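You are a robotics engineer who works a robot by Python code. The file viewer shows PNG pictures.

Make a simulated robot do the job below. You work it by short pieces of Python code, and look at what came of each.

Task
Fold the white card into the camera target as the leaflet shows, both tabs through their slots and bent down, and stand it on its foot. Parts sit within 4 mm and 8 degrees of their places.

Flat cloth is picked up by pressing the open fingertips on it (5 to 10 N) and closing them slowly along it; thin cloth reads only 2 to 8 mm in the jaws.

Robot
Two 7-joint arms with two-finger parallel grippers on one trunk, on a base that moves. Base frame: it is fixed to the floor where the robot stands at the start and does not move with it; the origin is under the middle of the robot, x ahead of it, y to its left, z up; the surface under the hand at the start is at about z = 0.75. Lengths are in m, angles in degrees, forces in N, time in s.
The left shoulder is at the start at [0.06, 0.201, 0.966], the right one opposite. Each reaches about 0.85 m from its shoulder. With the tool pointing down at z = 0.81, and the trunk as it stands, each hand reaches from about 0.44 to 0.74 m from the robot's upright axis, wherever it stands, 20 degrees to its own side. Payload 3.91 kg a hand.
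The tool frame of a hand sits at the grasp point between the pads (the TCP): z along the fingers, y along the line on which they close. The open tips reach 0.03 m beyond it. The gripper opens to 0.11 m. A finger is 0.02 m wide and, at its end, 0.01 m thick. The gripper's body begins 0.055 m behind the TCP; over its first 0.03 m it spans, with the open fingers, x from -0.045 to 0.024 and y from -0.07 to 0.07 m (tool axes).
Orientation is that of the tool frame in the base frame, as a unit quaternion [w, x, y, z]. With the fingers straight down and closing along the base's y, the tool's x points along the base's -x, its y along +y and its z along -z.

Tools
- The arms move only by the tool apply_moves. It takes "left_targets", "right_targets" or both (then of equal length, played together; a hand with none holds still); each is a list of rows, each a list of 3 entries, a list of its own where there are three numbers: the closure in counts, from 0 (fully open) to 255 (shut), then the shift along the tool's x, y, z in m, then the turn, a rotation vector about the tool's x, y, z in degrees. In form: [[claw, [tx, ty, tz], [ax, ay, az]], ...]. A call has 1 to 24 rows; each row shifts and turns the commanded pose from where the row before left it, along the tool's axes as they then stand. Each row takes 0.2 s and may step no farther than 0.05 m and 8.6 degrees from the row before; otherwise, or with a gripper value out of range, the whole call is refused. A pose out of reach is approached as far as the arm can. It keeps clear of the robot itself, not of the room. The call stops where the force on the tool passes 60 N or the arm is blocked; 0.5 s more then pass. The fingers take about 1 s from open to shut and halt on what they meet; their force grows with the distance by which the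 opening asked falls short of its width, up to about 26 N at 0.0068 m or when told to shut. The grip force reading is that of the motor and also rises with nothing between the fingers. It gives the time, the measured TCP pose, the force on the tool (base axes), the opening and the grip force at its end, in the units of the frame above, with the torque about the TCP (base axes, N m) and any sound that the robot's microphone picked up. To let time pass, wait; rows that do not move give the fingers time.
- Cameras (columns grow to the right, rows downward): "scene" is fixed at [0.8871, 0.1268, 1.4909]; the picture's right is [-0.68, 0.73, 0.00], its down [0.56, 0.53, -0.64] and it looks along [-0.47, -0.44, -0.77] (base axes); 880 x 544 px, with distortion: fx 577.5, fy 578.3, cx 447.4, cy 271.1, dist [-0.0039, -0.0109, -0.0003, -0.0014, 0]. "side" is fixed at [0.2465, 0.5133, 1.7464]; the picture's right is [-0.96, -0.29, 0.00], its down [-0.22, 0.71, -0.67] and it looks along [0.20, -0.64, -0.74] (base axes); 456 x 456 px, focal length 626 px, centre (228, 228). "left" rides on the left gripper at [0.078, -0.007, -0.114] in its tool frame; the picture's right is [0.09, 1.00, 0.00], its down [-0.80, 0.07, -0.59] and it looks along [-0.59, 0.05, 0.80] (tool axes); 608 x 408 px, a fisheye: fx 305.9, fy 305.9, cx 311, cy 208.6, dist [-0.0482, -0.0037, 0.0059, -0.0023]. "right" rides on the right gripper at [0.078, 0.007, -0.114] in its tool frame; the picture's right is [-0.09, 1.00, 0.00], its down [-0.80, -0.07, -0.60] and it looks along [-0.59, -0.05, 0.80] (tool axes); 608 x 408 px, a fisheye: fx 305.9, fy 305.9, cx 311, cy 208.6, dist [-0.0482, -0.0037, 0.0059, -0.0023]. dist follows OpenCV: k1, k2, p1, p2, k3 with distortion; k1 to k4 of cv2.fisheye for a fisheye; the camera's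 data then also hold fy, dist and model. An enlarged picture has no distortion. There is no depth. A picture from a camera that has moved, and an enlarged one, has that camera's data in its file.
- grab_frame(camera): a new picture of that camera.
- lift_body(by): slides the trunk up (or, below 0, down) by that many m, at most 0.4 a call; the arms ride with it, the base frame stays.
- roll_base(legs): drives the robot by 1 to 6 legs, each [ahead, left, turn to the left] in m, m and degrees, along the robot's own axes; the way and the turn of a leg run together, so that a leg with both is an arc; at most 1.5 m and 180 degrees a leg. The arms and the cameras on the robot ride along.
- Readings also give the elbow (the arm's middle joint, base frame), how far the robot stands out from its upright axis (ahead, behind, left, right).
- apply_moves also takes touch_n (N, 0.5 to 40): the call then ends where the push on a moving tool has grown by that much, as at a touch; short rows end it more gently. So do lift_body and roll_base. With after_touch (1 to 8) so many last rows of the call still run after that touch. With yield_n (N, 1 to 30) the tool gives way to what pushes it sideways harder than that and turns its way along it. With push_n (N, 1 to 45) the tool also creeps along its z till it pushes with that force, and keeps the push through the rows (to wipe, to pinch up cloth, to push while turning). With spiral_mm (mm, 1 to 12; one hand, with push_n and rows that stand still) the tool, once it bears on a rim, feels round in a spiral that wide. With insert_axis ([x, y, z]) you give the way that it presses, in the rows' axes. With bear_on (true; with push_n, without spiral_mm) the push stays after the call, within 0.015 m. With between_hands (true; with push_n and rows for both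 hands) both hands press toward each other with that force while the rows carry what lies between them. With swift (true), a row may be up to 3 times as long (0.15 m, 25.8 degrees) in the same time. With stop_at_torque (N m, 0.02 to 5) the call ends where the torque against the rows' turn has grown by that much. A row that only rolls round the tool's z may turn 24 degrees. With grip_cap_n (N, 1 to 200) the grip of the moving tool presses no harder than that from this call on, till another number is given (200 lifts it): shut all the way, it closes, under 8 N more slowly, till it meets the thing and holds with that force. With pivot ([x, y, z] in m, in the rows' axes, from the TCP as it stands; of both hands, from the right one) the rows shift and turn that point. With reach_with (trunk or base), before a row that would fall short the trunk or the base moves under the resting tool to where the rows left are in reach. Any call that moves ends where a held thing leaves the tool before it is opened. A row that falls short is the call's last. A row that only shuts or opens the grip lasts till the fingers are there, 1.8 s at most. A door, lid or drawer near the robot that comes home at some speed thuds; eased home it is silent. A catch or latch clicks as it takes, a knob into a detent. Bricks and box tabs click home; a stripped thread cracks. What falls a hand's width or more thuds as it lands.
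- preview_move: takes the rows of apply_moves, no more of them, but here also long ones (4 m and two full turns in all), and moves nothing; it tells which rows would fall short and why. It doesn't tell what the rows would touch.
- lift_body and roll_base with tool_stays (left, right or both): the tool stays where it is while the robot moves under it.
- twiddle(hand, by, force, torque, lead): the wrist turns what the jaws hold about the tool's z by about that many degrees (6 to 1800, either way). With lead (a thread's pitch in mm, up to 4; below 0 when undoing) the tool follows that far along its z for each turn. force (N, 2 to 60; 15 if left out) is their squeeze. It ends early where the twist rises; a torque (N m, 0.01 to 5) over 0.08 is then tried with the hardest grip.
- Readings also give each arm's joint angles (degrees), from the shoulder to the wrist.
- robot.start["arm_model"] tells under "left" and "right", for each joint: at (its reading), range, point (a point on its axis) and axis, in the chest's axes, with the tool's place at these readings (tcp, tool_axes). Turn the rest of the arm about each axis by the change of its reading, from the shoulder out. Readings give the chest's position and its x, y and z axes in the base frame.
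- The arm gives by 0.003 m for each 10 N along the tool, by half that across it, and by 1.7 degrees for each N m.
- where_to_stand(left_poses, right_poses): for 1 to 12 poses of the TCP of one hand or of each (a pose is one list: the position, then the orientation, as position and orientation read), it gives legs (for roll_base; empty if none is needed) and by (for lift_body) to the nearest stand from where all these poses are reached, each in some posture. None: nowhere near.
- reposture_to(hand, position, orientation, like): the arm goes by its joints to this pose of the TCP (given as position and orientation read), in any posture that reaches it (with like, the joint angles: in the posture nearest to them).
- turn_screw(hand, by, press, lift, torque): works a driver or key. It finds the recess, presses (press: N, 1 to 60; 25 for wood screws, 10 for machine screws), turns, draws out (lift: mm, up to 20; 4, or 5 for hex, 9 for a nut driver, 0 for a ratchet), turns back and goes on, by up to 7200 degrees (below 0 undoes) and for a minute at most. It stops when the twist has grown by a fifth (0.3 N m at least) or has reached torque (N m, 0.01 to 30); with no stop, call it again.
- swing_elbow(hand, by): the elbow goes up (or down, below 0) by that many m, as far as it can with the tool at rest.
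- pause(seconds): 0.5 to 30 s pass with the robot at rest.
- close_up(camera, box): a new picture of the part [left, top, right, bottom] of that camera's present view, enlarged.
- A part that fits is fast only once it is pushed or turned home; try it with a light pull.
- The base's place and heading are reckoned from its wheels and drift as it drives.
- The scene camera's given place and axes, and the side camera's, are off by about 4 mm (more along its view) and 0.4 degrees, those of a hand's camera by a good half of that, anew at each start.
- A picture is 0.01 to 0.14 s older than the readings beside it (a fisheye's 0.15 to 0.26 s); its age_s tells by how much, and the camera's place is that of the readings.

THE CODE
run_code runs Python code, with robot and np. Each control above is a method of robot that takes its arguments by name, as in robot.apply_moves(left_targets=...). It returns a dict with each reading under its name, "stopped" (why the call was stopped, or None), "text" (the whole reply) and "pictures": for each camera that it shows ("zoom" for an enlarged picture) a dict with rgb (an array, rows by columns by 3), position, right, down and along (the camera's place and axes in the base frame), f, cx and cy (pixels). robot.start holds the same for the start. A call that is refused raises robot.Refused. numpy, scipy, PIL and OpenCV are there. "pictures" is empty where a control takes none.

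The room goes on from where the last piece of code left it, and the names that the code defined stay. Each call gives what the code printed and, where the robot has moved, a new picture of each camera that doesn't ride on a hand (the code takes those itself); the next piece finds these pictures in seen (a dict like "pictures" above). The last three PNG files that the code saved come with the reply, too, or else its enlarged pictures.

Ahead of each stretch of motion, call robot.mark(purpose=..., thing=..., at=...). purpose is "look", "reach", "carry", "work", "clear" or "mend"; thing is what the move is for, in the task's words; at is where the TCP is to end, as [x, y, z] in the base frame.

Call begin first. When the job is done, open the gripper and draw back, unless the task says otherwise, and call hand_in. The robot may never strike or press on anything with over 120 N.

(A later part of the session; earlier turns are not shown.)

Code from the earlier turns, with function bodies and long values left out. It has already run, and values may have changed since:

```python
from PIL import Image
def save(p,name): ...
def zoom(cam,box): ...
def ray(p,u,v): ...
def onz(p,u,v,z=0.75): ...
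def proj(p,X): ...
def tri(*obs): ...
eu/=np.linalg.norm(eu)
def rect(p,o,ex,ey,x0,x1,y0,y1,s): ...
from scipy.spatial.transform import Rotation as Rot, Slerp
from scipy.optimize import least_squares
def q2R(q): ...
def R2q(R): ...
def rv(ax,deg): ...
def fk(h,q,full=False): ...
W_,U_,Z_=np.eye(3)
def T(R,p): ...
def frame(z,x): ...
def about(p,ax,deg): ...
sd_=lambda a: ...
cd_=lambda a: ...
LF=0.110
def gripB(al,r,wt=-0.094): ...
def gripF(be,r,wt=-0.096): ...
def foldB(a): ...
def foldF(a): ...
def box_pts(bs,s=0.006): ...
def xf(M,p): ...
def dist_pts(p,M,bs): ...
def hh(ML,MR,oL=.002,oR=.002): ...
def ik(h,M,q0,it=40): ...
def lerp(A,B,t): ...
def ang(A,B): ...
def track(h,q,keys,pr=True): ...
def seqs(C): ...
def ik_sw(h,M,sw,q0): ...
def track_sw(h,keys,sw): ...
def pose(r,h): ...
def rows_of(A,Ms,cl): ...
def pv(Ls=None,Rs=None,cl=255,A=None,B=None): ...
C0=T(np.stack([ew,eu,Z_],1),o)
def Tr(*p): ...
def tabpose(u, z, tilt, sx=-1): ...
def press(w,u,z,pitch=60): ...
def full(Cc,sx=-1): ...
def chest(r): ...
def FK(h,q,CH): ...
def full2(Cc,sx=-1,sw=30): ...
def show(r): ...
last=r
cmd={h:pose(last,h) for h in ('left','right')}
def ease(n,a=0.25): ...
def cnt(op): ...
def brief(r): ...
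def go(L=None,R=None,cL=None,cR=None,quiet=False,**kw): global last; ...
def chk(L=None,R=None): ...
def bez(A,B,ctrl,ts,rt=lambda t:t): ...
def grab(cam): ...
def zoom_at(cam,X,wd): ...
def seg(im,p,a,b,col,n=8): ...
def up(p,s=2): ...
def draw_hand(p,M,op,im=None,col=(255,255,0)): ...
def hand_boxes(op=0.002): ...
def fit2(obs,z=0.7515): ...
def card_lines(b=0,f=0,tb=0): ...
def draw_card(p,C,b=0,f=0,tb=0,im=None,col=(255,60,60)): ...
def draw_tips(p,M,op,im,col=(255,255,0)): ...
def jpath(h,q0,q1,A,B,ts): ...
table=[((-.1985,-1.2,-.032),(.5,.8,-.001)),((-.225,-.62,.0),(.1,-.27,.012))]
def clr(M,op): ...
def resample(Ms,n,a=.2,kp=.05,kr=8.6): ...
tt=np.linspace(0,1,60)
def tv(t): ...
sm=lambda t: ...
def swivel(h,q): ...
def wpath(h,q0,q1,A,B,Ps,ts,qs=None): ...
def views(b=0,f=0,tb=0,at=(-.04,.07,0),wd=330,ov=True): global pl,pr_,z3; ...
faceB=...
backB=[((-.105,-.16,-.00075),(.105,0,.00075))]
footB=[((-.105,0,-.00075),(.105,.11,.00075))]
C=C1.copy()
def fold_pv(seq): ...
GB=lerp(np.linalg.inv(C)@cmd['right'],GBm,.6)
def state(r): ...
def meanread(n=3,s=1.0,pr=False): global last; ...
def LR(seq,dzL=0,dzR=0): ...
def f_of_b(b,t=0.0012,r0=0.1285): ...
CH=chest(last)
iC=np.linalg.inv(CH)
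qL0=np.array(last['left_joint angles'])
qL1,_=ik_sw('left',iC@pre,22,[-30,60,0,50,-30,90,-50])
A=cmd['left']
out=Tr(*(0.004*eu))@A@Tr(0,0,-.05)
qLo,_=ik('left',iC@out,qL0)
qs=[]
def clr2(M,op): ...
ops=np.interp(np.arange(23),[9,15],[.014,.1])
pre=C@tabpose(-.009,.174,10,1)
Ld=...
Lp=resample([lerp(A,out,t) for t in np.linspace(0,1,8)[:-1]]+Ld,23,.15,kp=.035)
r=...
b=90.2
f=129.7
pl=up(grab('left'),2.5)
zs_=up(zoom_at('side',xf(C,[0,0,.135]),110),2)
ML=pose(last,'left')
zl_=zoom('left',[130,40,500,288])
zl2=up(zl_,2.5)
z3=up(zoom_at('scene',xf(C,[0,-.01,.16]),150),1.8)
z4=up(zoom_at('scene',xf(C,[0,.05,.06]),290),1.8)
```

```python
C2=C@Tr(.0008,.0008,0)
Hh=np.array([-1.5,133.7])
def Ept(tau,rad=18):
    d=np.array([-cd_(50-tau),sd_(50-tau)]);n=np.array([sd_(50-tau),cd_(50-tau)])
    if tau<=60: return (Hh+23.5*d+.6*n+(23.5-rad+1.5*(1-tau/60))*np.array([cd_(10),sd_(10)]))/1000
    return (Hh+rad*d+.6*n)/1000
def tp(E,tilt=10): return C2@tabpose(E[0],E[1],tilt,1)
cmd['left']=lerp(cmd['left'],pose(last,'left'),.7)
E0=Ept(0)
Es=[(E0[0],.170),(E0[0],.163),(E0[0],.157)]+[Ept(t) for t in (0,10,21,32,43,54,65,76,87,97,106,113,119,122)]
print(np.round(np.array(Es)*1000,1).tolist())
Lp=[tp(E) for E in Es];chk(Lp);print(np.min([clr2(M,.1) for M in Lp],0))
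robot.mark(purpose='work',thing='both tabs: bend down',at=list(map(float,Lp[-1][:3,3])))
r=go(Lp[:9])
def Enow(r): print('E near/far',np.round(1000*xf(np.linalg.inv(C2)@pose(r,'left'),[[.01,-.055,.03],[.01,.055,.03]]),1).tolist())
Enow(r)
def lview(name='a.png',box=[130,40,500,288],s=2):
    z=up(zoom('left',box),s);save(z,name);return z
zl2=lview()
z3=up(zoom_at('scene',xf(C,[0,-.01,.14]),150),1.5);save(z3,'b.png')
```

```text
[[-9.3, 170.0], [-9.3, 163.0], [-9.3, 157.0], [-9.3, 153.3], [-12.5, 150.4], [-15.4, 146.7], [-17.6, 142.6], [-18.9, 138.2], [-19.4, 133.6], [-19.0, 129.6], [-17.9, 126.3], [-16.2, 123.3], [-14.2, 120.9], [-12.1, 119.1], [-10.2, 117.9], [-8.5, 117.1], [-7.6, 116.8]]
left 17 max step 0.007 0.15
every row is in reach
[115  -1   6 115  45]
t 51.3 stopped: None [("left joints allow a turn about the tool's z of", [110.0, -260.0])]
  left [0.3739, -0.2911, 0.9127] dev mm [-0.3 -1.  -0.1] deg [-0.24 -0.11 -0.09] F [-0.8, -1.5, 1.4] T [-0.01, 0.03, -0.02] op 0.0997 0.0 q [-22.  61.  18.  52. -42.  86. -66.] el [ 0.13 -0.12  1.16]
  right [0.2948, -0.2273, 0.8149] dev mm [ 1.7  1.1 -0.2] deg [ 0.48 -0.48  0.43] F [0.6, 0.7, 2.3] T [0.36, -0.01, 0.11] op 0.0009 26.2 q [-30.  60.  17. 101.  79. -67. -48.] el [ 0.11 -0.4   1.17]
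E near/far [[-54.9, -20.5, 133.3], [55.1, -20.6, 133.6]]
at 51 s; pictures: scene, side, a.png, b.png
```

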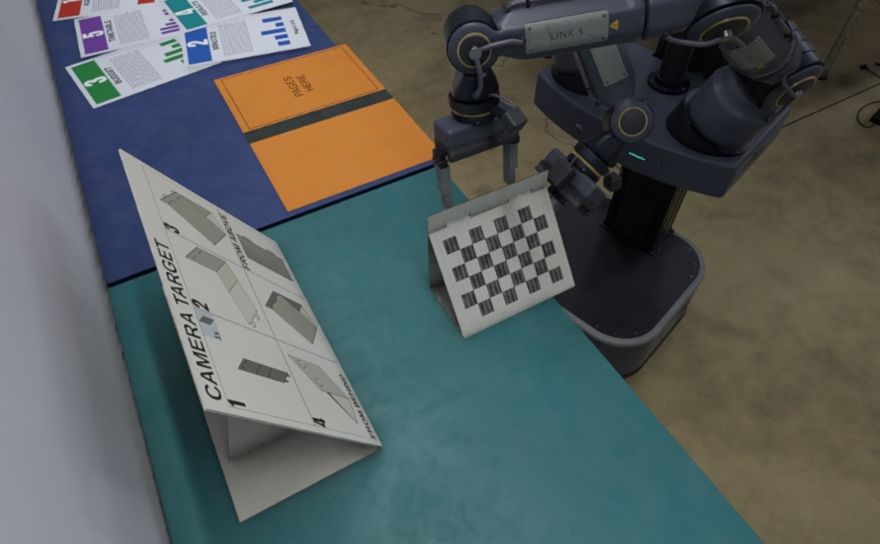

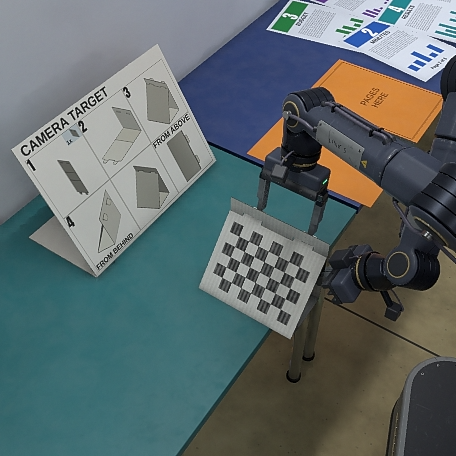

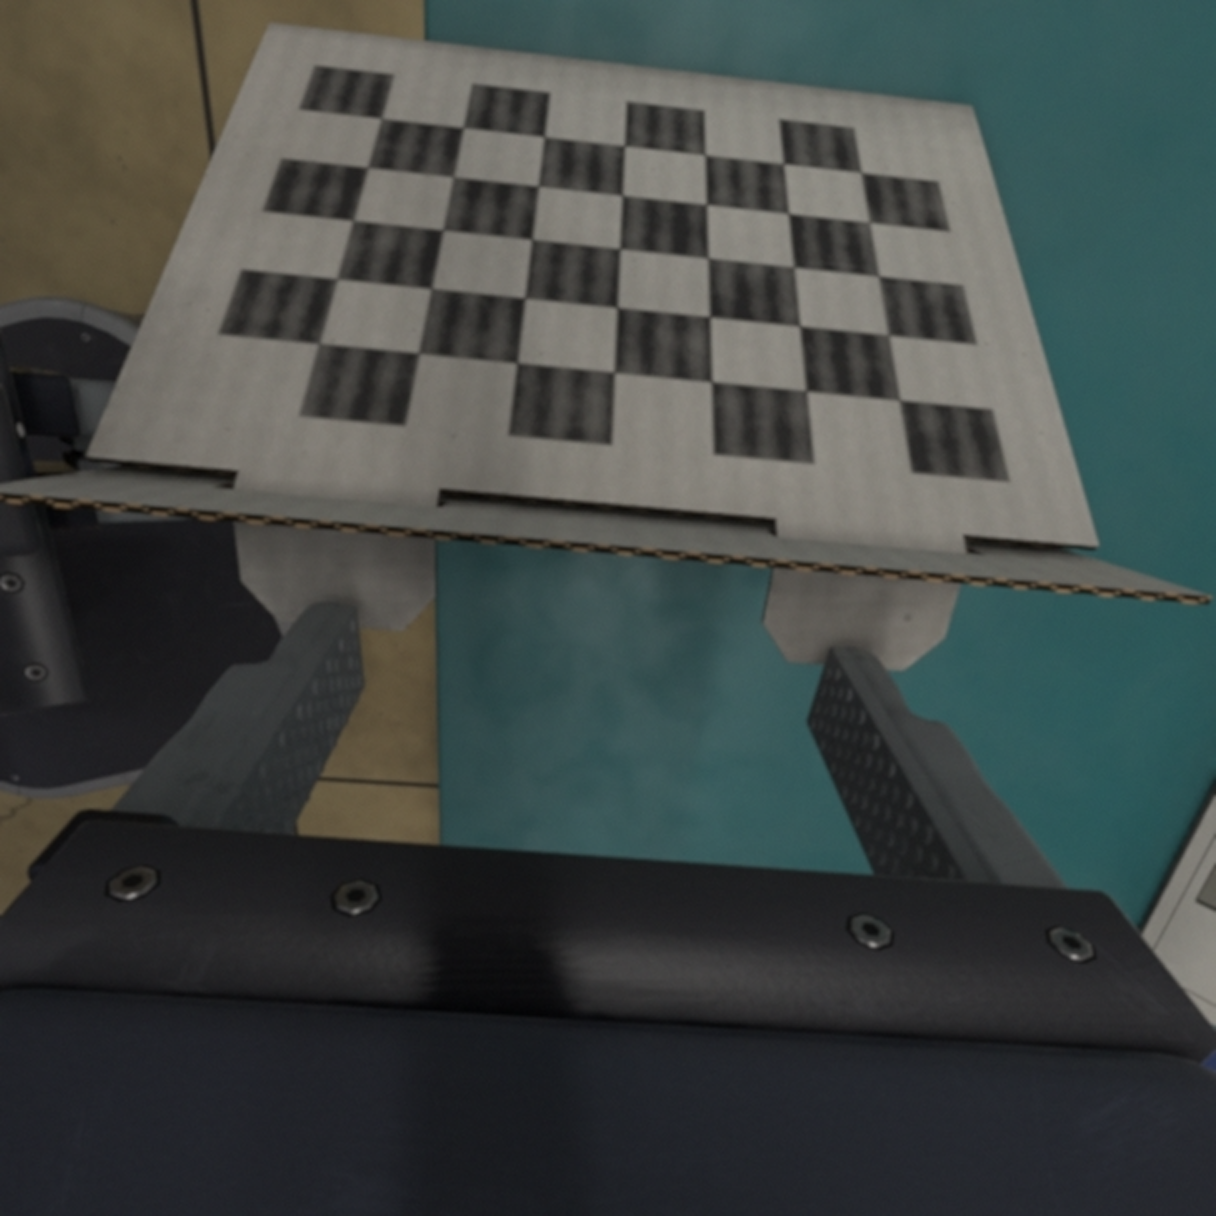

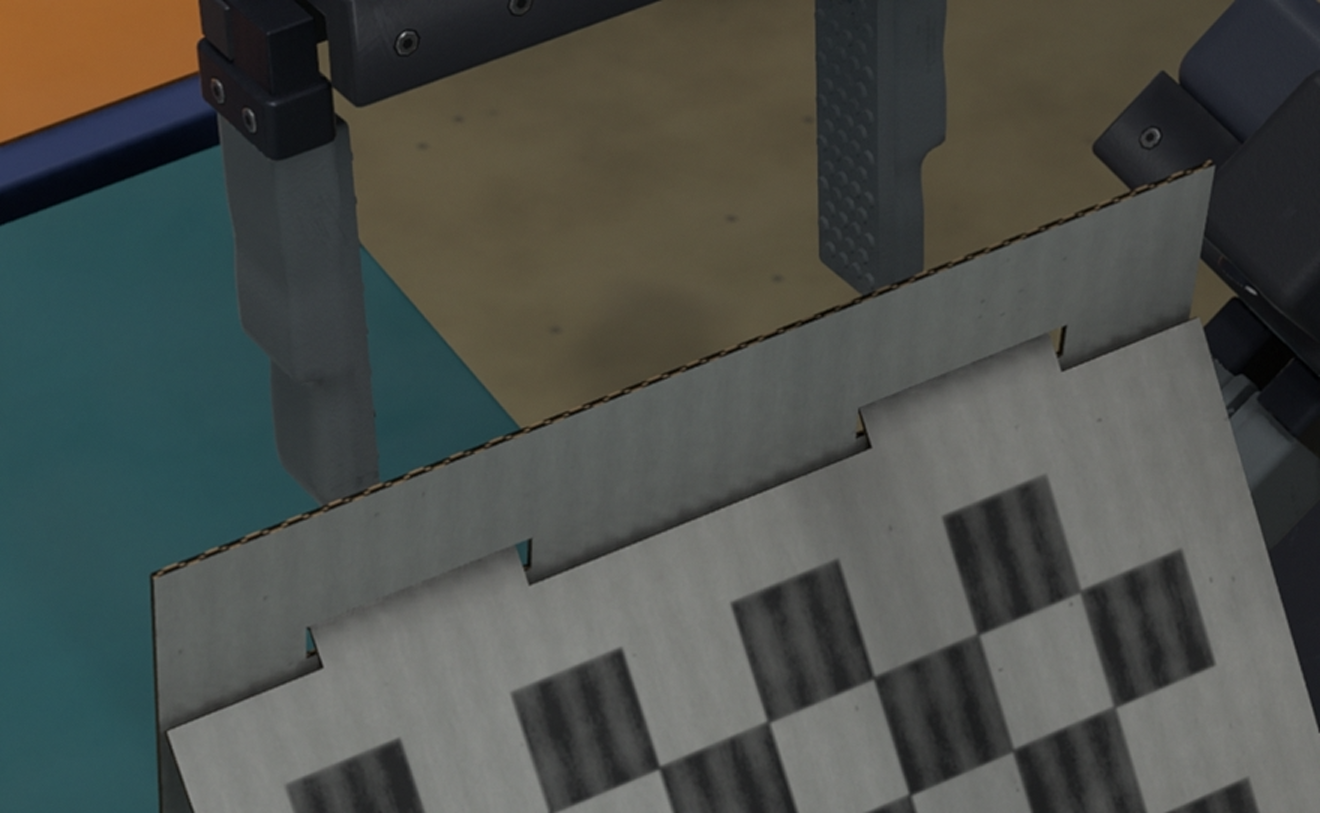

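```python
cmd['left']=lerp(cmd['left'],pose(last,'left'),.7)
Lp=[tp(Ept(t,17.5)) for t in (62,73,85,97,107,115,120,123)]
r=go(Lp);Enow(r);r_push1=r
zl2=lview()
z3=up(zoom_at('scene',xf(C,[0,-.01,.14]),150),1.5);save(z3,'b.png')
```

```text
t 53.2 stopped: None [("left joints allow a turn about the tool's z of", [110.0, -260.0])]
  left [0.3784, -0.2789, 0.8972] dev mm [ 0.4 -0.4  0.9] deg [-0.15 -0.04 -0.15] F [-0.2, -0.7, 1.4] T [0.0, 0.02, -0.02] op 0.0997 0.2 q [-20.  61.  18.  54. -42.  84. -66.] el [ 0.13 -0.11  1.16]
  right [0.2949, -0.2273, 0.8149] dev mm [ 1.8  1.1 -0.2] deg [ 0.45 -0.37  0.52] F [1.1, 0.4, 3.0] T [0.27, -0.16, 0.1] op 0.0009 25.8 q [-30.  60.  17. 101.  79. -67. -48.] el [ 0.11 -0.4   1.17]
E near/far [[-54.4, -7.4, 117.9], [55.6, -7.7, 118.0]]
at 53 s; pictures: scene, side, a.png, b.png
```

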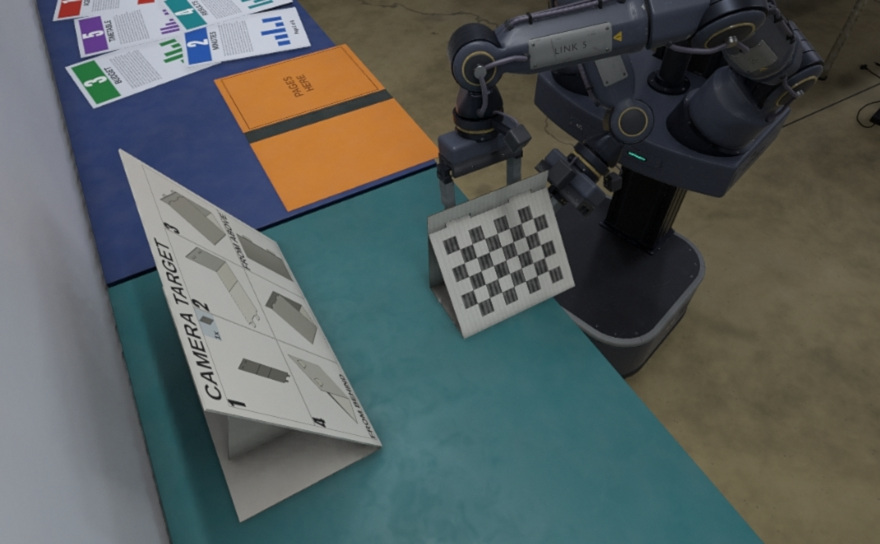

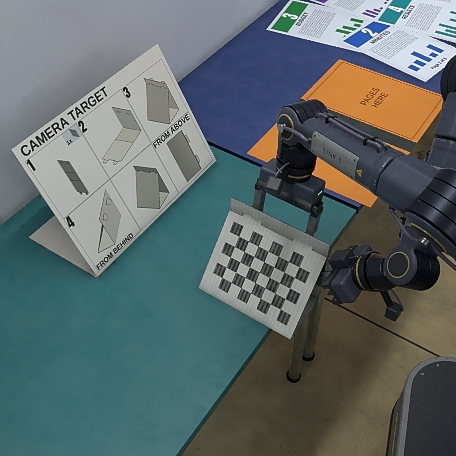

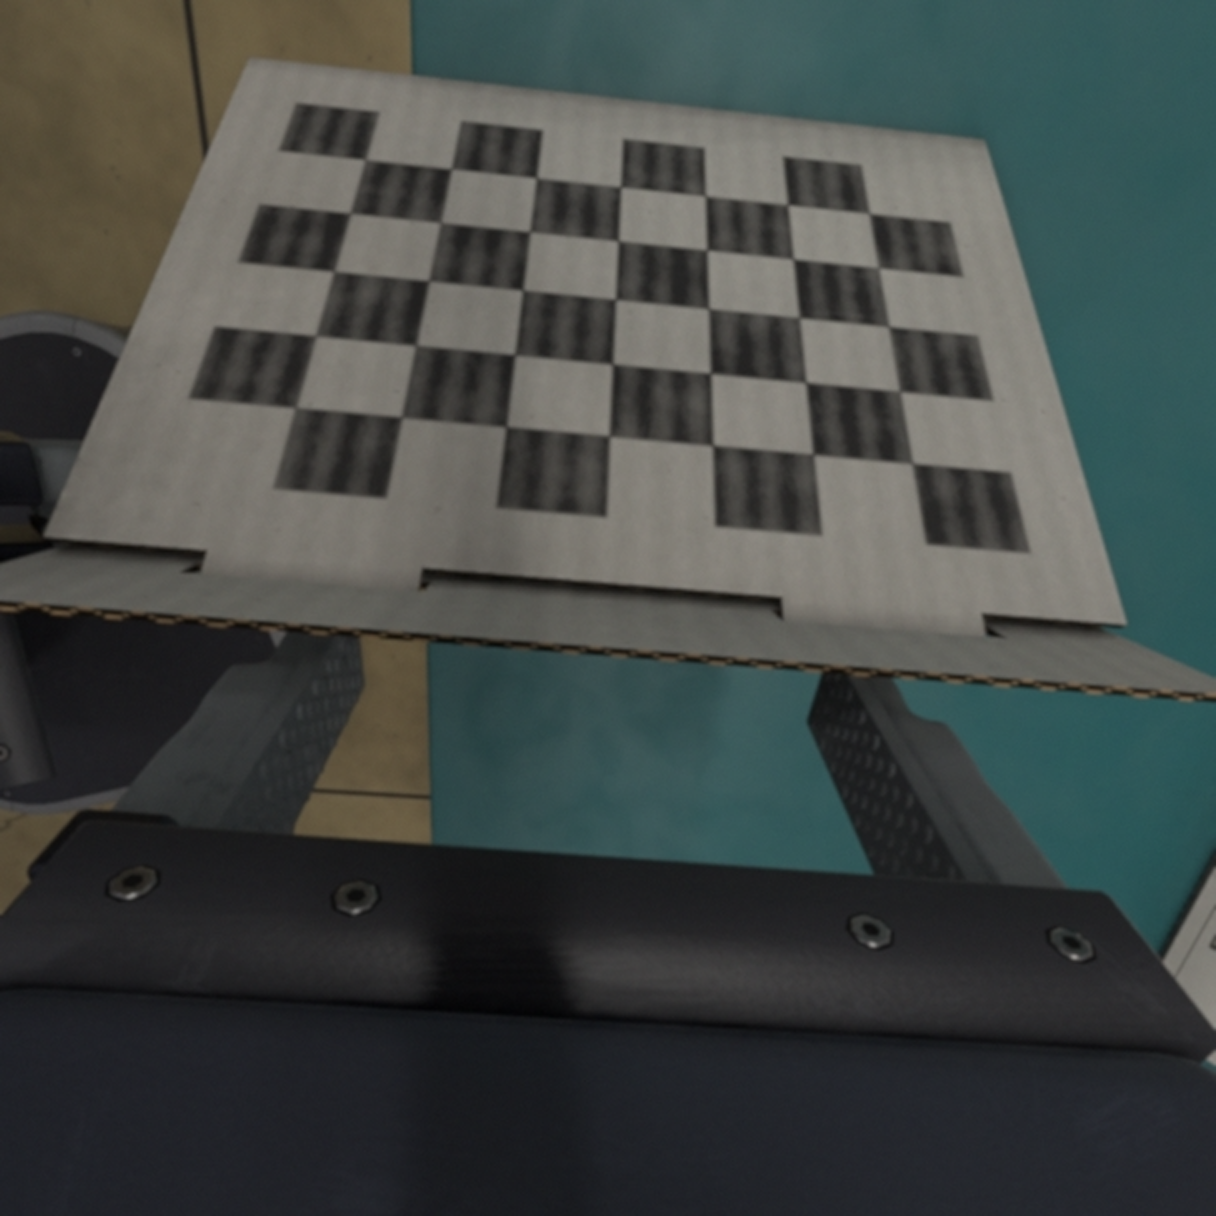

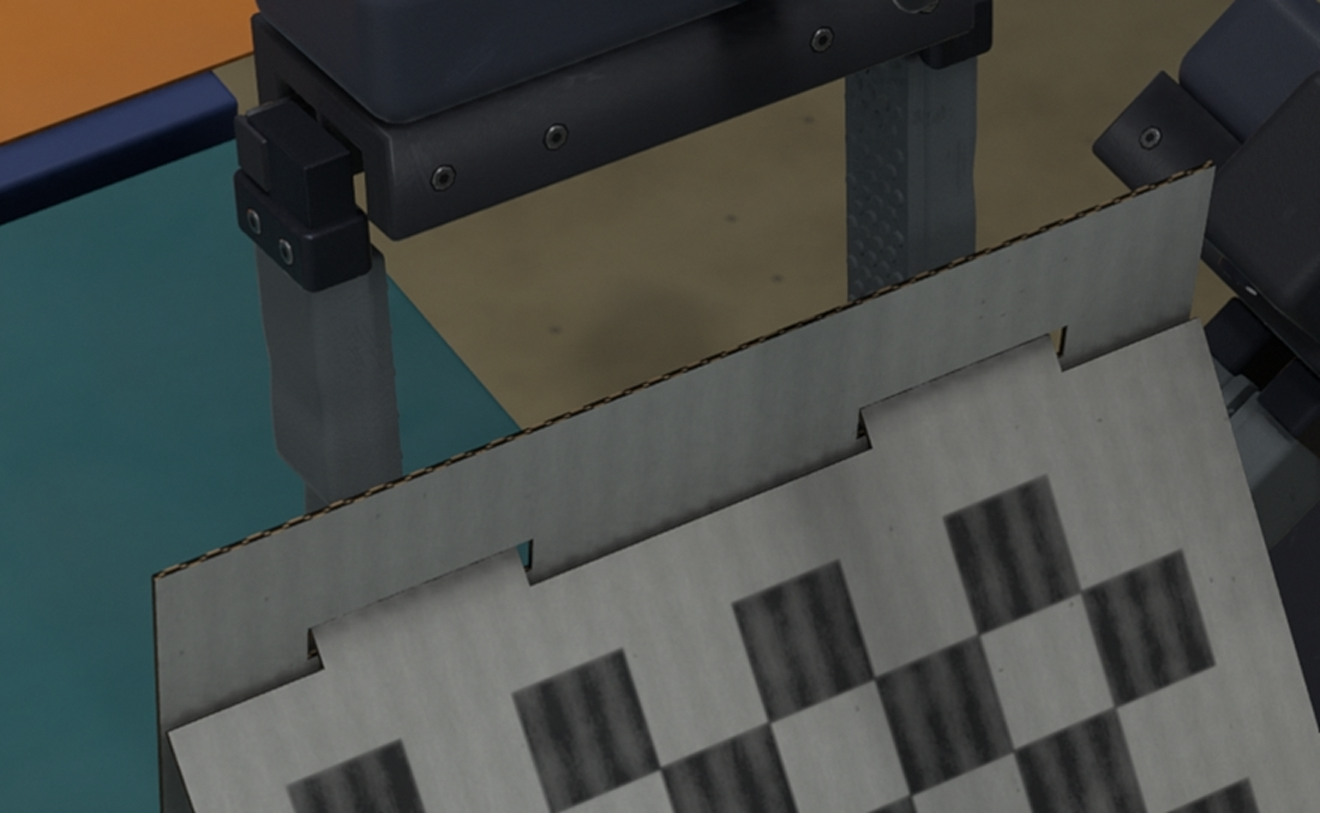

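```python
A=cmd['left'];B=tp((-.047,.130))
robot.mark(purpose='clear',thing='both tabs',at=list(map(float,B[:3,3])))
r=go([lerp(A,B,t) for t in ease(6,.45)]);Enow(r)
zl2=lview(box=[120,0,510,262],s=2.5);print(xf(np.linalg.inv(C2),zl2['position']))
```

```text
t 54.8 stopped: None [("left joints allow a turn about the tool's z of", [110.0, -250.0])]
  left [0.3668, -0.3155, 0.9088] dev mm [ 1.   0.9 -0.4] deg [-0.21  0.05 -0.08] F [-0.2, 0.1, -0.3] T [-0.01, 0.0, 0.01] op 0.0997 0.1 q [-24.  63.  18.  50. -42.  87. -64.] el [ 0.13 -0.14  1.15]
  right [0.2938, -0.228, 0.814] dev mm [ 0.7  0.4 -1.1] deg [ 0.62 -0.24  0.48] F [-0.2, 1.0, 2.0] T [0.27, -0.15, 0.08] op 0.0009 26.4 q [-30.  60.  17. 101.  79. -67. -48.] el [ 0.11 -0.4   1.17]
E near/far [[-54.3, -45.9, 129.5], [55.7, -46.0, 129.6]]
[-0.0076 -0.0044  0.2849]
at 55 s; pictures: scene, side, a.png
```

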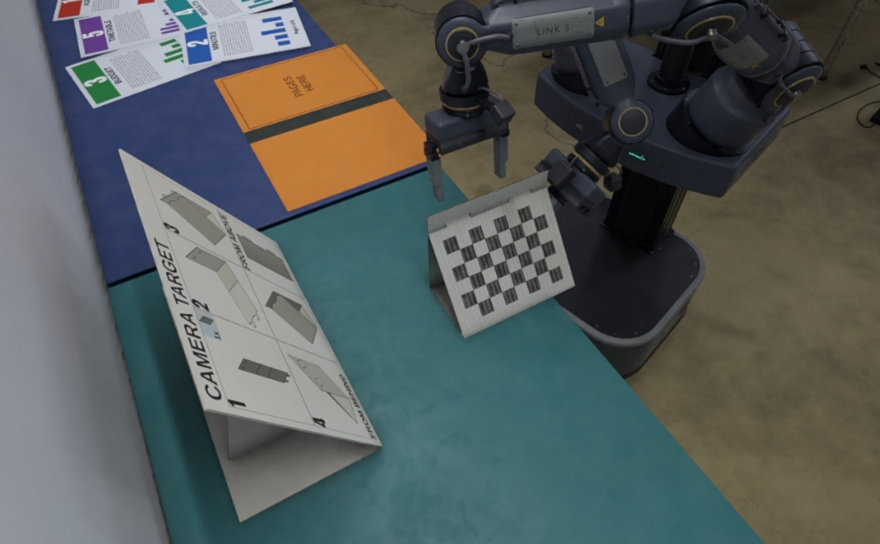

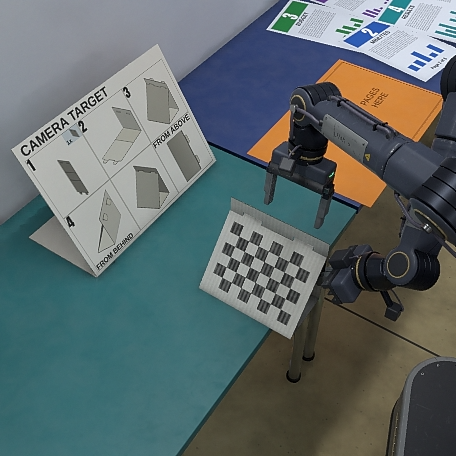

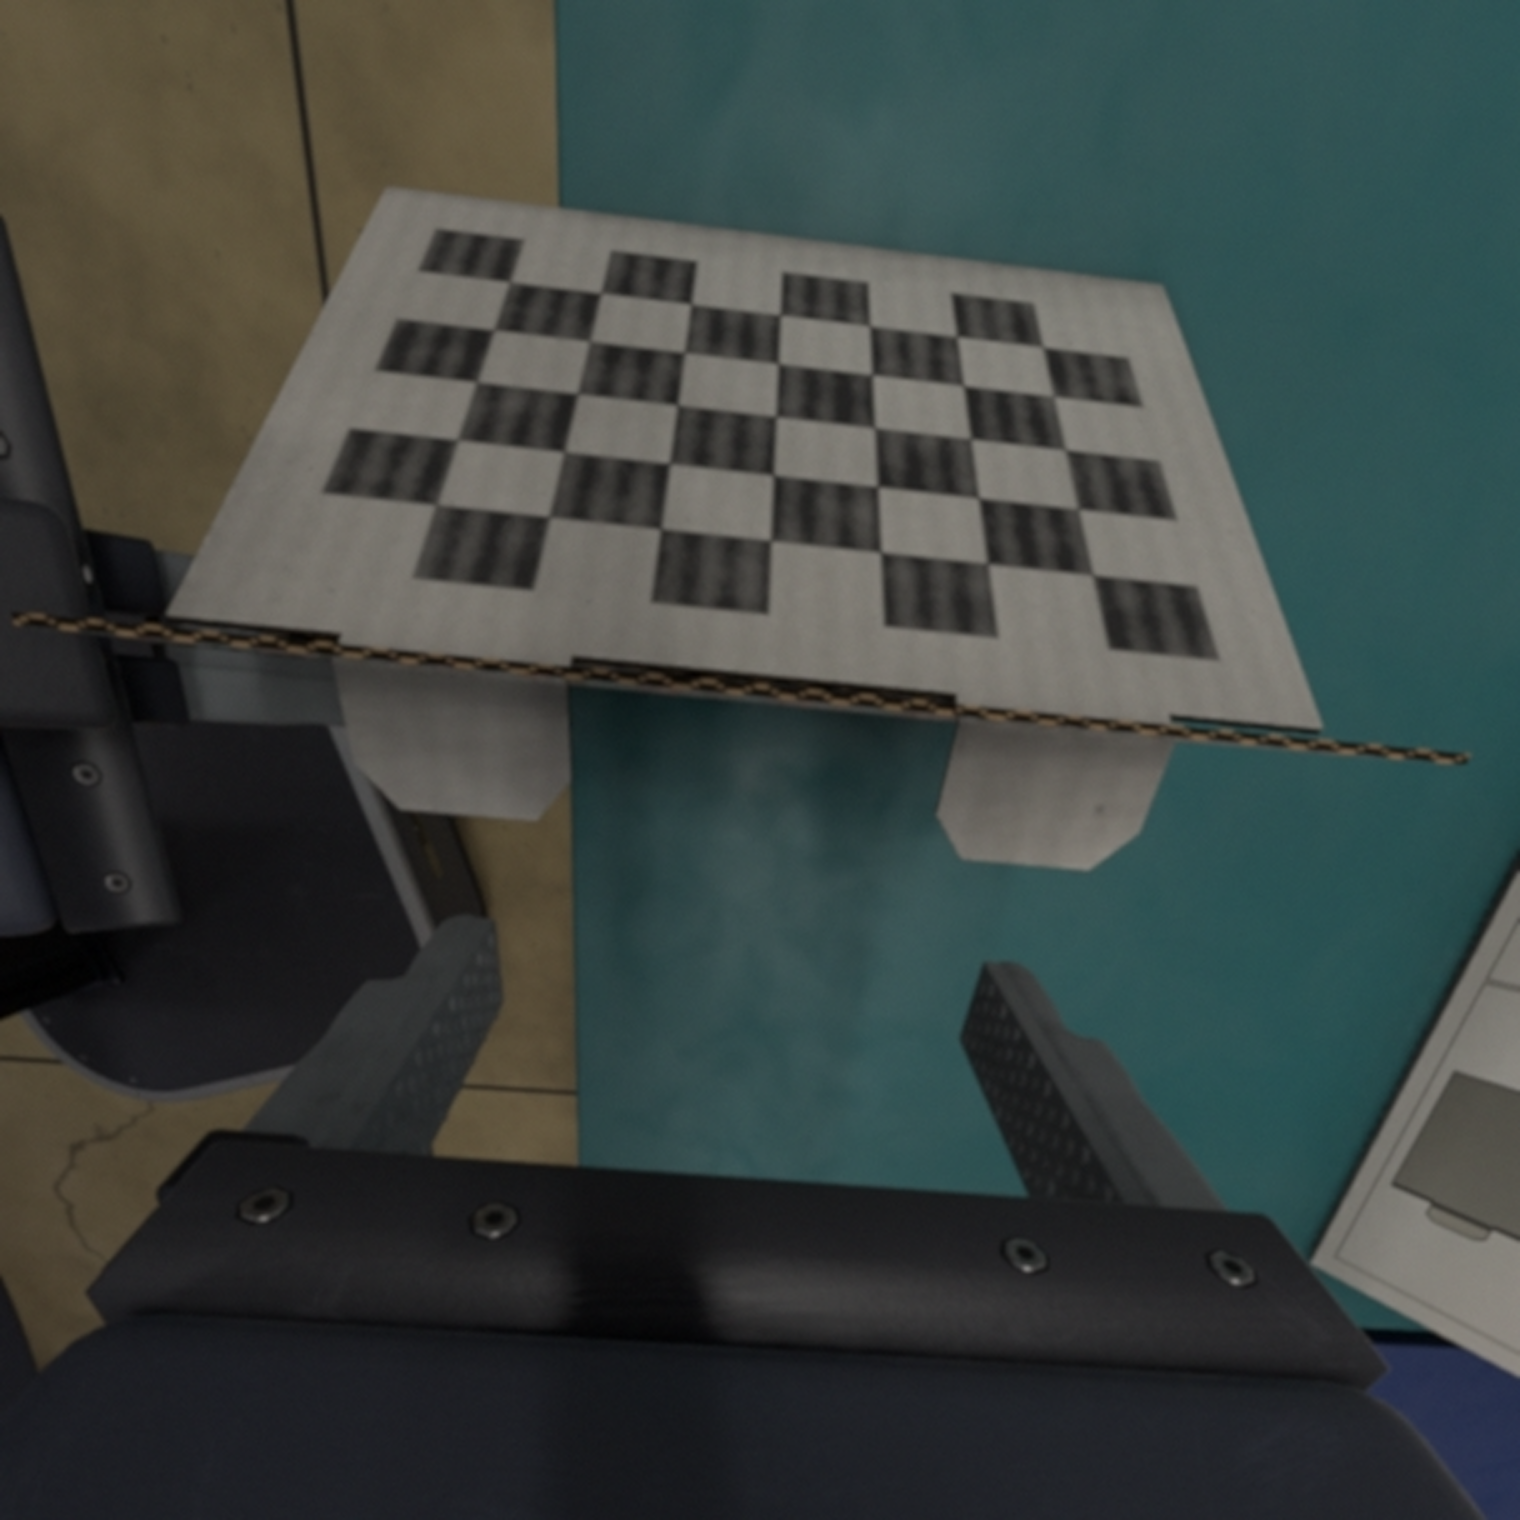

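```python
def fit_cam(p,obs,Cf):
    X=xf(Cf,np.array([o_[2] for o_ in obs]));uv=np.array([o_[:2] for o_ in obs],float)
    def mk(x):
        q=dict(p);R=Rot.from_rotvec(x[3:]).as_matrix();q['position']=p['position']+x[:3]
        for k in('right','down','along'):q[k]=R@p[k]
        return q
    s=least_squares(lambda x:np.r_[(proj(mk(x),X)-uv).ravel()/2,x[:3]/.003,x[3:]/.008],np.zeros(6))
    print('cam corr',np.round(s.x[:3]*1000,1),np.round(np.degrees(s.x[3:]),2),'res',np.round(s.fun[:-6]*2,1));return mk(s.x)
Fp=lambda w,r_,f=129.8:xf(foldF(f),[w/1000,LF+r_/1000,-.0006])
def tab_fit(q,obs,Cf,f=129.8,rh=.1743):
    def g(x): return (proj(q,xf(Cf@foldF(f)@about([0,LF+rh,0],W_,x[0]),[[w/1000,LF+r_/1000,-.0006] for _,_,w,r_ in obs]))-np.array([o_[:2] for o_ in obs])).ravel()
    s=least_squares(g,[95.]);print('tab angle',np.round(s.x,1),'res',np.round(s.fun,1));return s.x[0]
q=fit_cam(zl2,[(13,618,(-.105,0,.16)),(1469,759,(.105,0,.16)),(167,615,Fp(-105,167)),(1323,730,Fp(105,167)),(572,656,Fp(-35,167)),(957,694,Fp(35,167)),(340,632,Fp(-75,167)),(1170,715,Fp(75,167)),(387,187,Fp(-105,-.5)),(1163,285,Fp(105,-.5))],C2)
tab_fit(q,[(400,809,-68,198),(538,821,-42,198),(355,765,-75,190),(571,783,-35,190)],C2)
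tab_fit(q,[(959,859,42,198),(1089,871,68,198),(936,816,35,190),(1141,833,75,190)],C2)
```

```text
cam corr [ 1.   1.2 -2.6] [-0.41  0.36  0.03] res [ 3.2  0.9 -3.8  1.  -4.7 -0.5  4.2 -0.7 -1.3 -1.3  1.5 -1.  -0.1  0.   1.4 -1.1 -1.3  0.9  1.2  2.1]
tab angle [63.4] res [-1.  -1.1 -2.1 -1.1 -3.5 -4.1 -1.  -2.3]
tab angle [62.6] res [ 3.6 -1.1  1.  -1.9  2.3 -1.7  0.1 -0.4]
at 55 s; pictures: none, as the robot has not moved
```

```python
r0=robot.pause(seconds=1.0);print('free',r0['left_mean force'],r0['right_mean force'])
cmd['left']=lerp(cmd['left'],pose(last,'left'),.3)
Es=[(-.043,.1315),(-.035,.134),(-.026,.135),(-.020,.1325)]+[Ept(t,17.5) for t in (68,80,92,103,113,120,124)]
Lp=[tp(E) for E in Es]
robot.mark(purpose='work',thing='both tabs: bend down',at=list(map(float,Lp[-1][:3,3])))
r=go(Lp);Enow(r)
def hold(n,s):
    global last
    for i in range(n):
        r=robot.pause(seconds=s);last=r
        print(r['t'],'L',np.round(C2[:3,:3].T@np.array(r['left_mean force'][:3],float),2),'R',r['right_mean force'],r.get('heard'))
hold(4,1.5)
```

```text
free [0.01, -0.13, 0.04] [0.01, 0.77, 2.08]
t 58.2 stopped: None [("left joints allow a turn about the tool's z of", [110.0, -260.0])]
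  left [0.3775, -0.2796, 0.8975] dev mm [-0.6 -1.4  1.2] deg [-0.24 -0.11 -0.09] F [0.1, -1.4, 0.2] T [-0.04, 0.01, 0.02] op 0.0997 0.1 q [-20.  61.  17.  54. -42.  84. -66.] el [ 0.13 -0.12  1.16]
  right [0.294, -0.2281, 0.8141] dev mm [ 0.9  0.3 -1. ] deg [ 0.5  -0.33  0.44] F [0.3, 0.3, 2.1] T [0.23, -0.14, 0.1] op 0.0009 26.1 q [-30.  60.  17. 101.  79. -67. -48.] el [ 0.11 -0.4   1.17]
E near/far [[-55.0, -8.4, 118.1], [55.0, -8.6, 118.4]]
59.8 L [ 0.   -1.39  0.35] R [0.58, 1.07, 2.54] None
61.3 L [ 0.   -1.15  0.3 ] R [0.55, 0.96, 2.65] None
62.8 L [ 0.05 -1.37  0.68] R [0.8, 1.0, 2.53] None
64.3 L [-0.21 -1.09  0.44] R [0.58, 1.05, 2.26] None
at 64 s; pictures: scene, side
```

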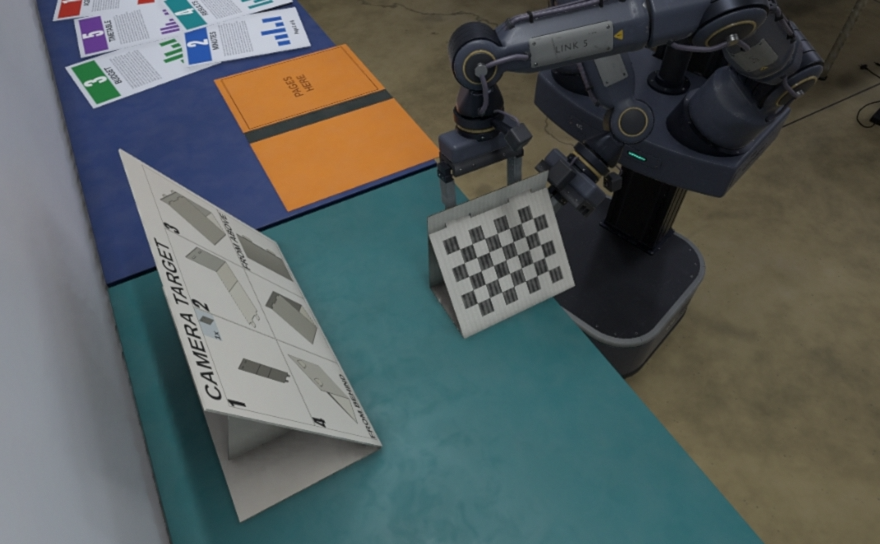

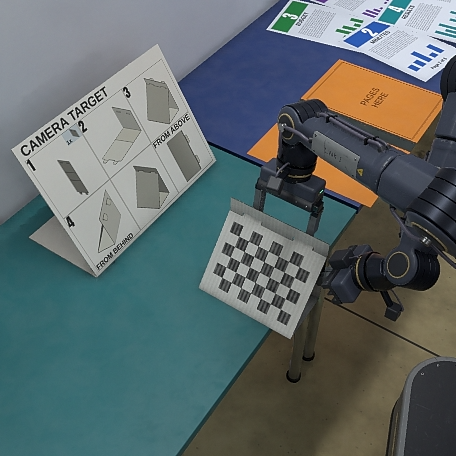

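```python
Es=[(-.0052,.1165),(-.0035,.1160),(-.002,.1157),(-.0005,.1155),(.0007,.1155)]
r=go([tp(E) for E in Es]);Enow(r);state(r)
hold(1,1.0)
zl2=lview()
z3=up(zoom_at('scene',xf(C,[0,-.01,.14]),150),1.5);save(z3,'b.png')
```

```text
t 65.8 stopped: None [("left joints allow a turn about the tool's z of", [110.0, -260.0])]
  left [0.3804, -0.2724, 0.8949] dev mm [ 0.  -1.4  0.2] deg [0.03 0.07 0.19] F [-1.4, -5.4, -0.5] T [-0.15, -0.01, 0.15] op 0.0997 0.1 q [-20.  61.  17.  54. -42.  83. -67.] el [ 0.13 -0.11  1.15]
  right [0.2949, -0.226, 0.8148] dev mm [ 1.8  2.4 -0.3] deg [ 0.18 -0.43  0.54] F [1.9, 3.3, 3.3] T [0.02, -0.22, 0.14] op 0.0009 26.3 q [-30.  60.  17. 101.  79. -67. -49.] el [ 0.11 -0.39  1.17]
E near/far [[-54.6, -0.9, 115.8], [55.4, -0.5, 115.6]]
   right fold 90.1 crease near/far [[1.5, 2.8, -0.6], [1.5, 4.8, 0.6]] F [0.8 3.7 3.3] T crease [-0.14  -0.138  0.121]
   left fold -153.8 crease near/far [[106.4, -81.1, 174.3], [-105.0, 11.7, -14.1]] F [ 0.3 -5.6 -0.5] T crease [ 0.722  0.036 -0.318]
66.8 L [ 0.08 -4.37  0.25] R [1.68, 3.06, 3.79] None
at 67 s; pictures: scene, side, a.png, b.png
```

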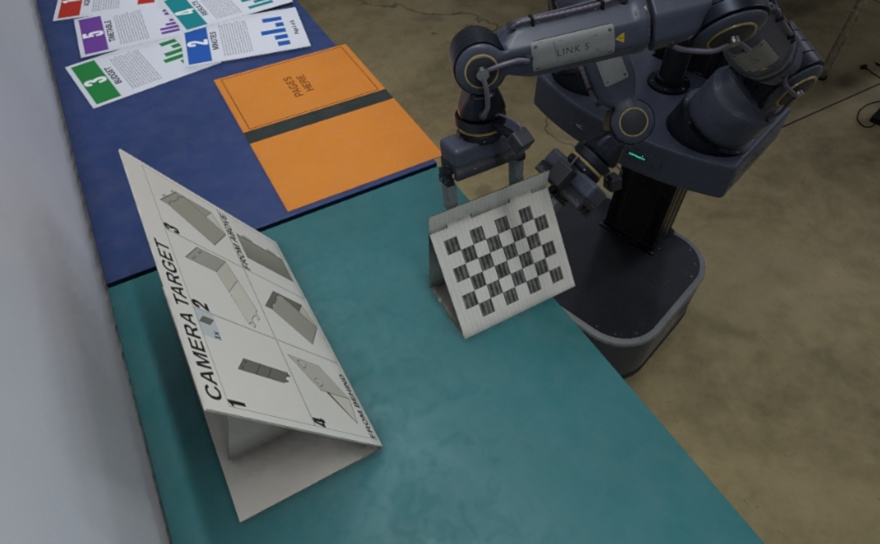

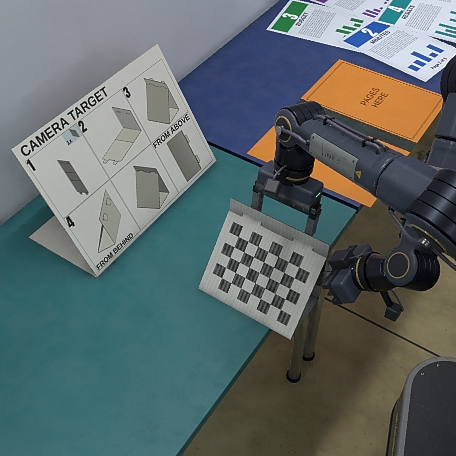

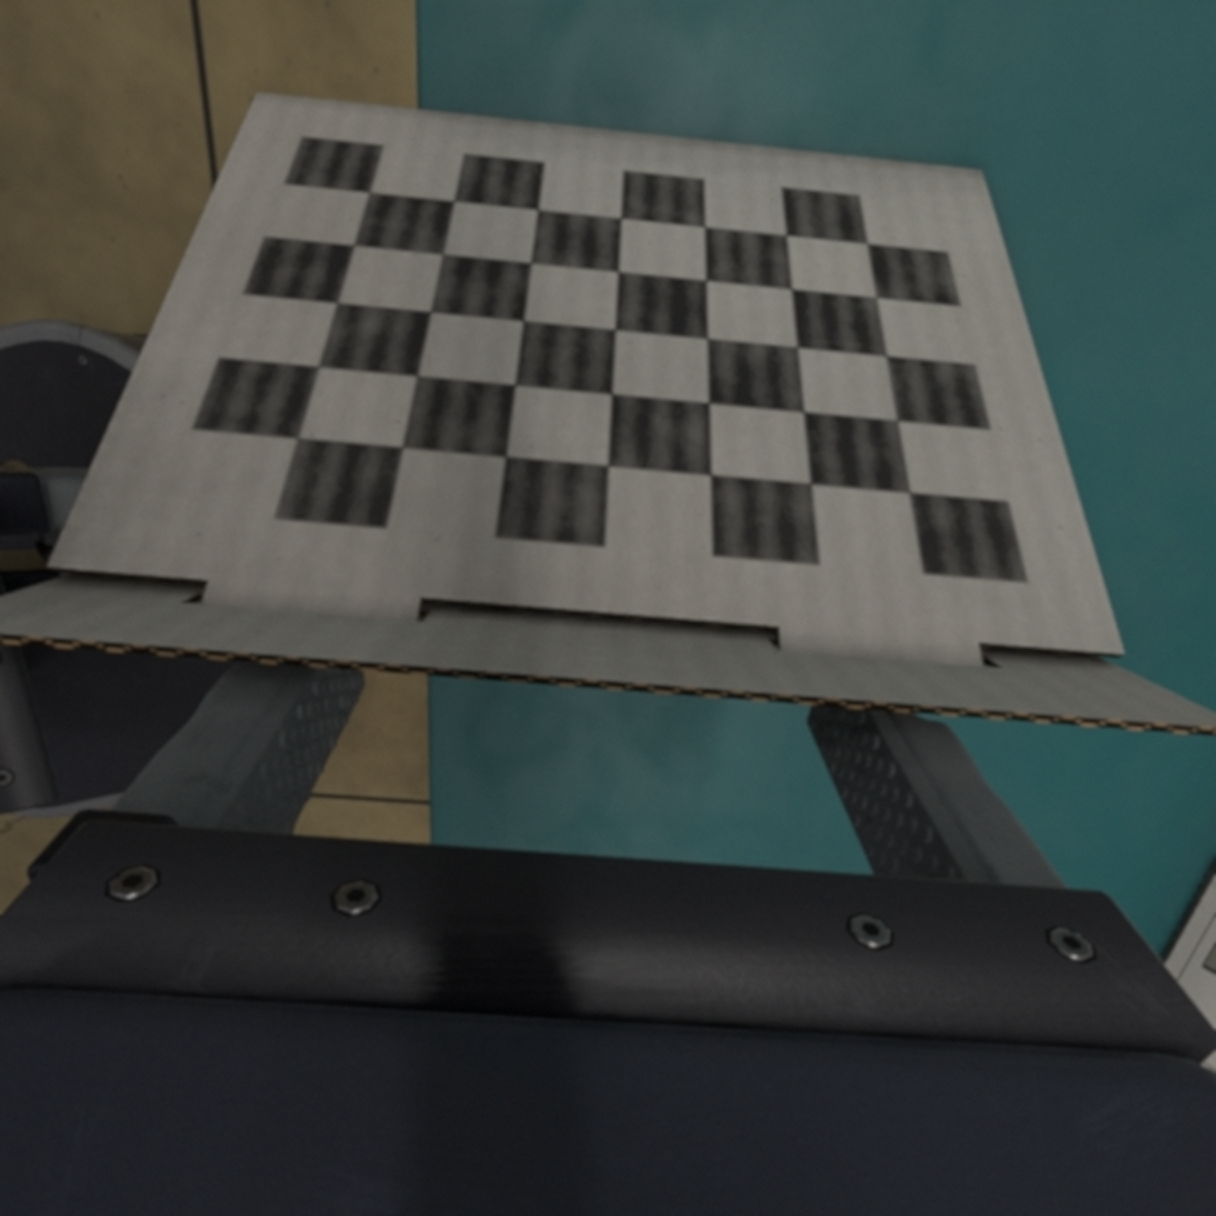

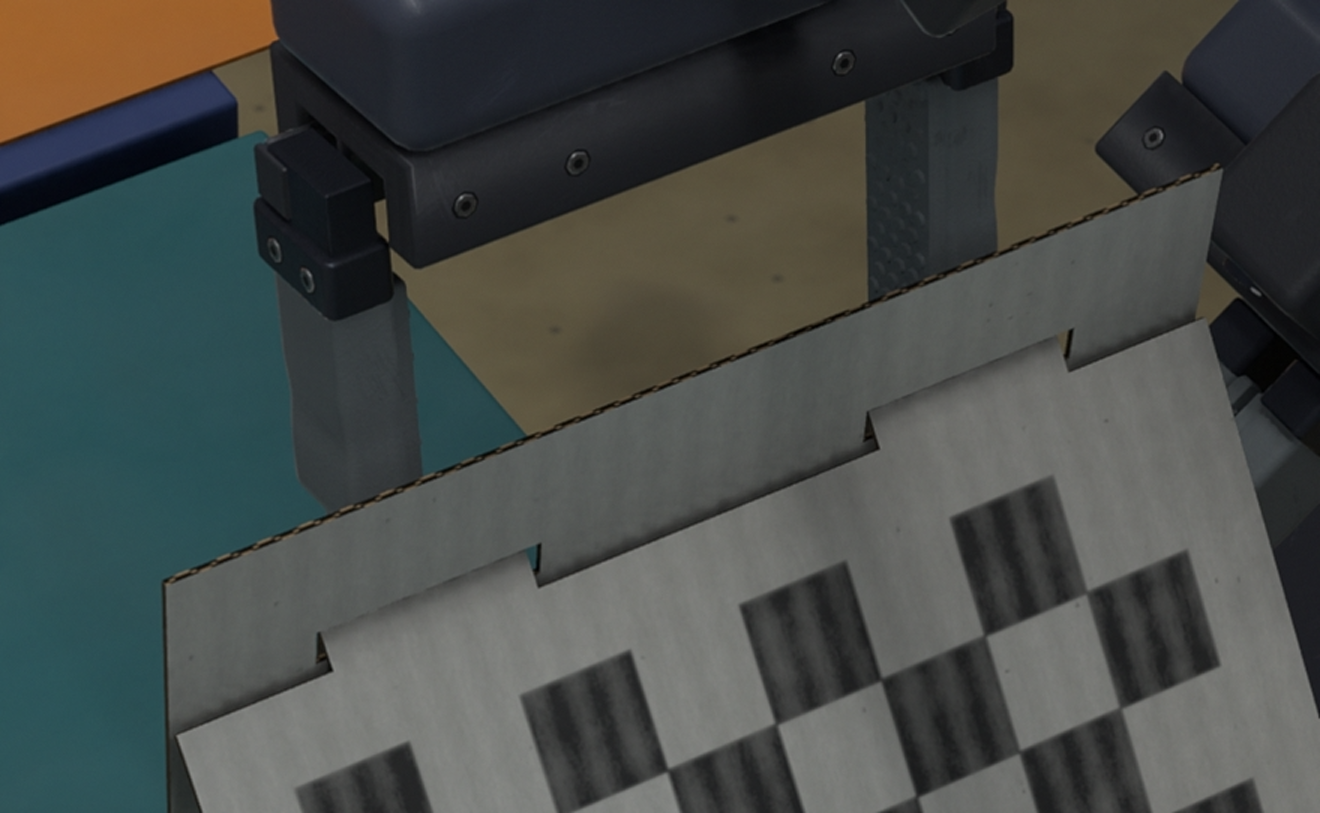

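```python
A=cmd['left'];pn=xf(A,[.01,-.055,.03])
r=go([about(pn,Z_,a_)@A for a_ in (.6,1.2,1.6)]);Enow(r);state(r)
hold(1,1.0);print(last['left_ft_torque'])
```

```text
t 67.6 stopped: None [("left joints allow a turn about the tool's z of", [110.0, -260.0])]
  left [0.3814, -0.27, 0.8954] dev mm [ 0.2 -0.4  0.7] deg [-0.08  0.06 -0.17] F [-0.3, -4.1, 1.0] T [-0.12, 0.0, -0.08] op 0.0997 0.1 q [-20.  61.  17.  54. -42.  83. -66.] el [ 0.13 -0.11  1.16]
  right [0.2952, -0.2256, 0.8149] dev mm [ 2.1  2.8 -0.2] deg [ 0.12 -0.52  0.9 ] F [2.9, 4.0, 3.1] T [0.07, -0.24, 0.3] op 0.0009 26.0 q [-30.  60.  17. 101.  79. -67. -49.] el [ 0.11 -0.39  1.17]
E near/far [[-54.7, 0.5, 116.2], [55.3, 3.2, 116.1]]
   right fold 90.1 crease near/far [[1.8, 3.2, -0.6], [1.8, 6.6, 1.1]] F [1.5 4.7 3.1] T crease [-0.147 -0.097  0.275]
   left fold -153.9 crease near/far [[105.6, -78.5, 174.7], [-107.6, 13.9, -13.9]] F [ 1. -4.  1.] T crease [ 0.339  0.011 -0.327]
68.6 L [-0.18 -4.62 -0.28] R [2.56, 3.63, 3.87] None
[-0.1, 0.03, -0.03]
at 69 s; pictures: scene, side
```

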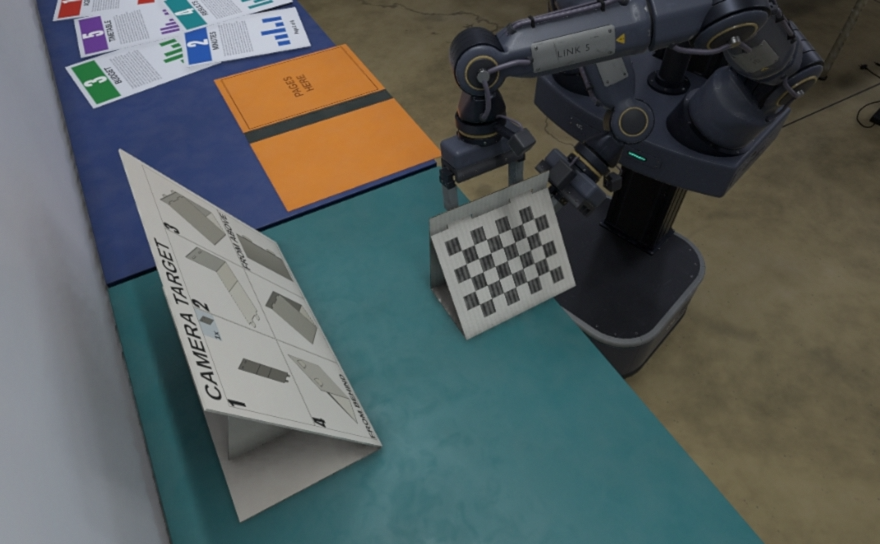

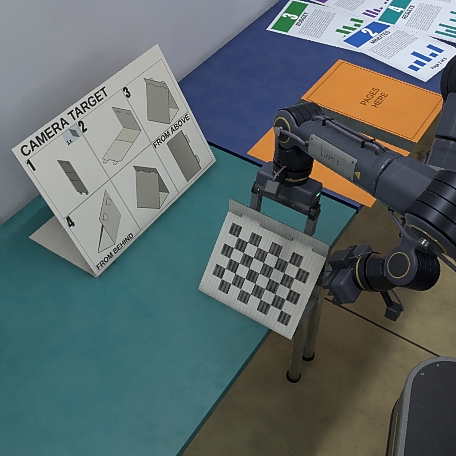

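```python
Es=[(-.004,.1162)]+[Ept(t,17.5) for t in (116,100,85,72)]+[(-.025,.130),(-.034,.131),(-.042,.131),(-.046,.131)]
Lp=[tp(E) for E in Es];Lp[0]=about(pn,Z_,.6)@Lp[0]
robot.mark(purpose='clear',thing='both tabs',at=list(map(float,Lp[-1][:3,3])))
r=go(Lp);Enow(r);state(r)
zl2=lview(box=[120,0,510,262],s=2.5)
```

```text
t 70.8 stopped: None [("left joints allow a turn about the tool's z of", [110.0, -250.0])]
  left [0.366, -0.3134, 0.9113] dev mm [-0.1  2.   1.1] deg [0.17 0.46 0.22] F [-0.3, -0.3, -0.1] T [0.02, 0.01, 0.0] op 0.0997 0.0 q [-25.  63.  17.  50. -41.  87. -64.] el [ 0.13 -0.14  1.16]
  right [0.2939, -0.228, 0.8155] dev mm [0.8 0.4 0.4] deg [ 0.37 -0.2   0.49] F [0.0, 1.2, 2.0] T [0.24, -0.09, 0.09] op 0.0009 25.9 q [-30.  60.  17. 101.  79. -67. -48.] el [ 0.11 -0.4   1.17]
E near/far [[-56.0, -44.3, 132.6], [54.0, -43.9, 131.6]]
   right fold 90.0 crease near/far [[0.9, 0.7, 0.1], [0.9, 2.6, 0.3]] F [-0.4  1.1  2. ] T crease [ 0.185 -0.026  0.085]
   left fold -153.8 crease near/far [[105.4, -124.6, 190.7], [-107.4, -31.7, 2.3]] F [-0.2 -0.4 -0.1] T crease [ 0.093 -0.006 -0.067]
at 71 s; pictures: scene, side, a.png
```

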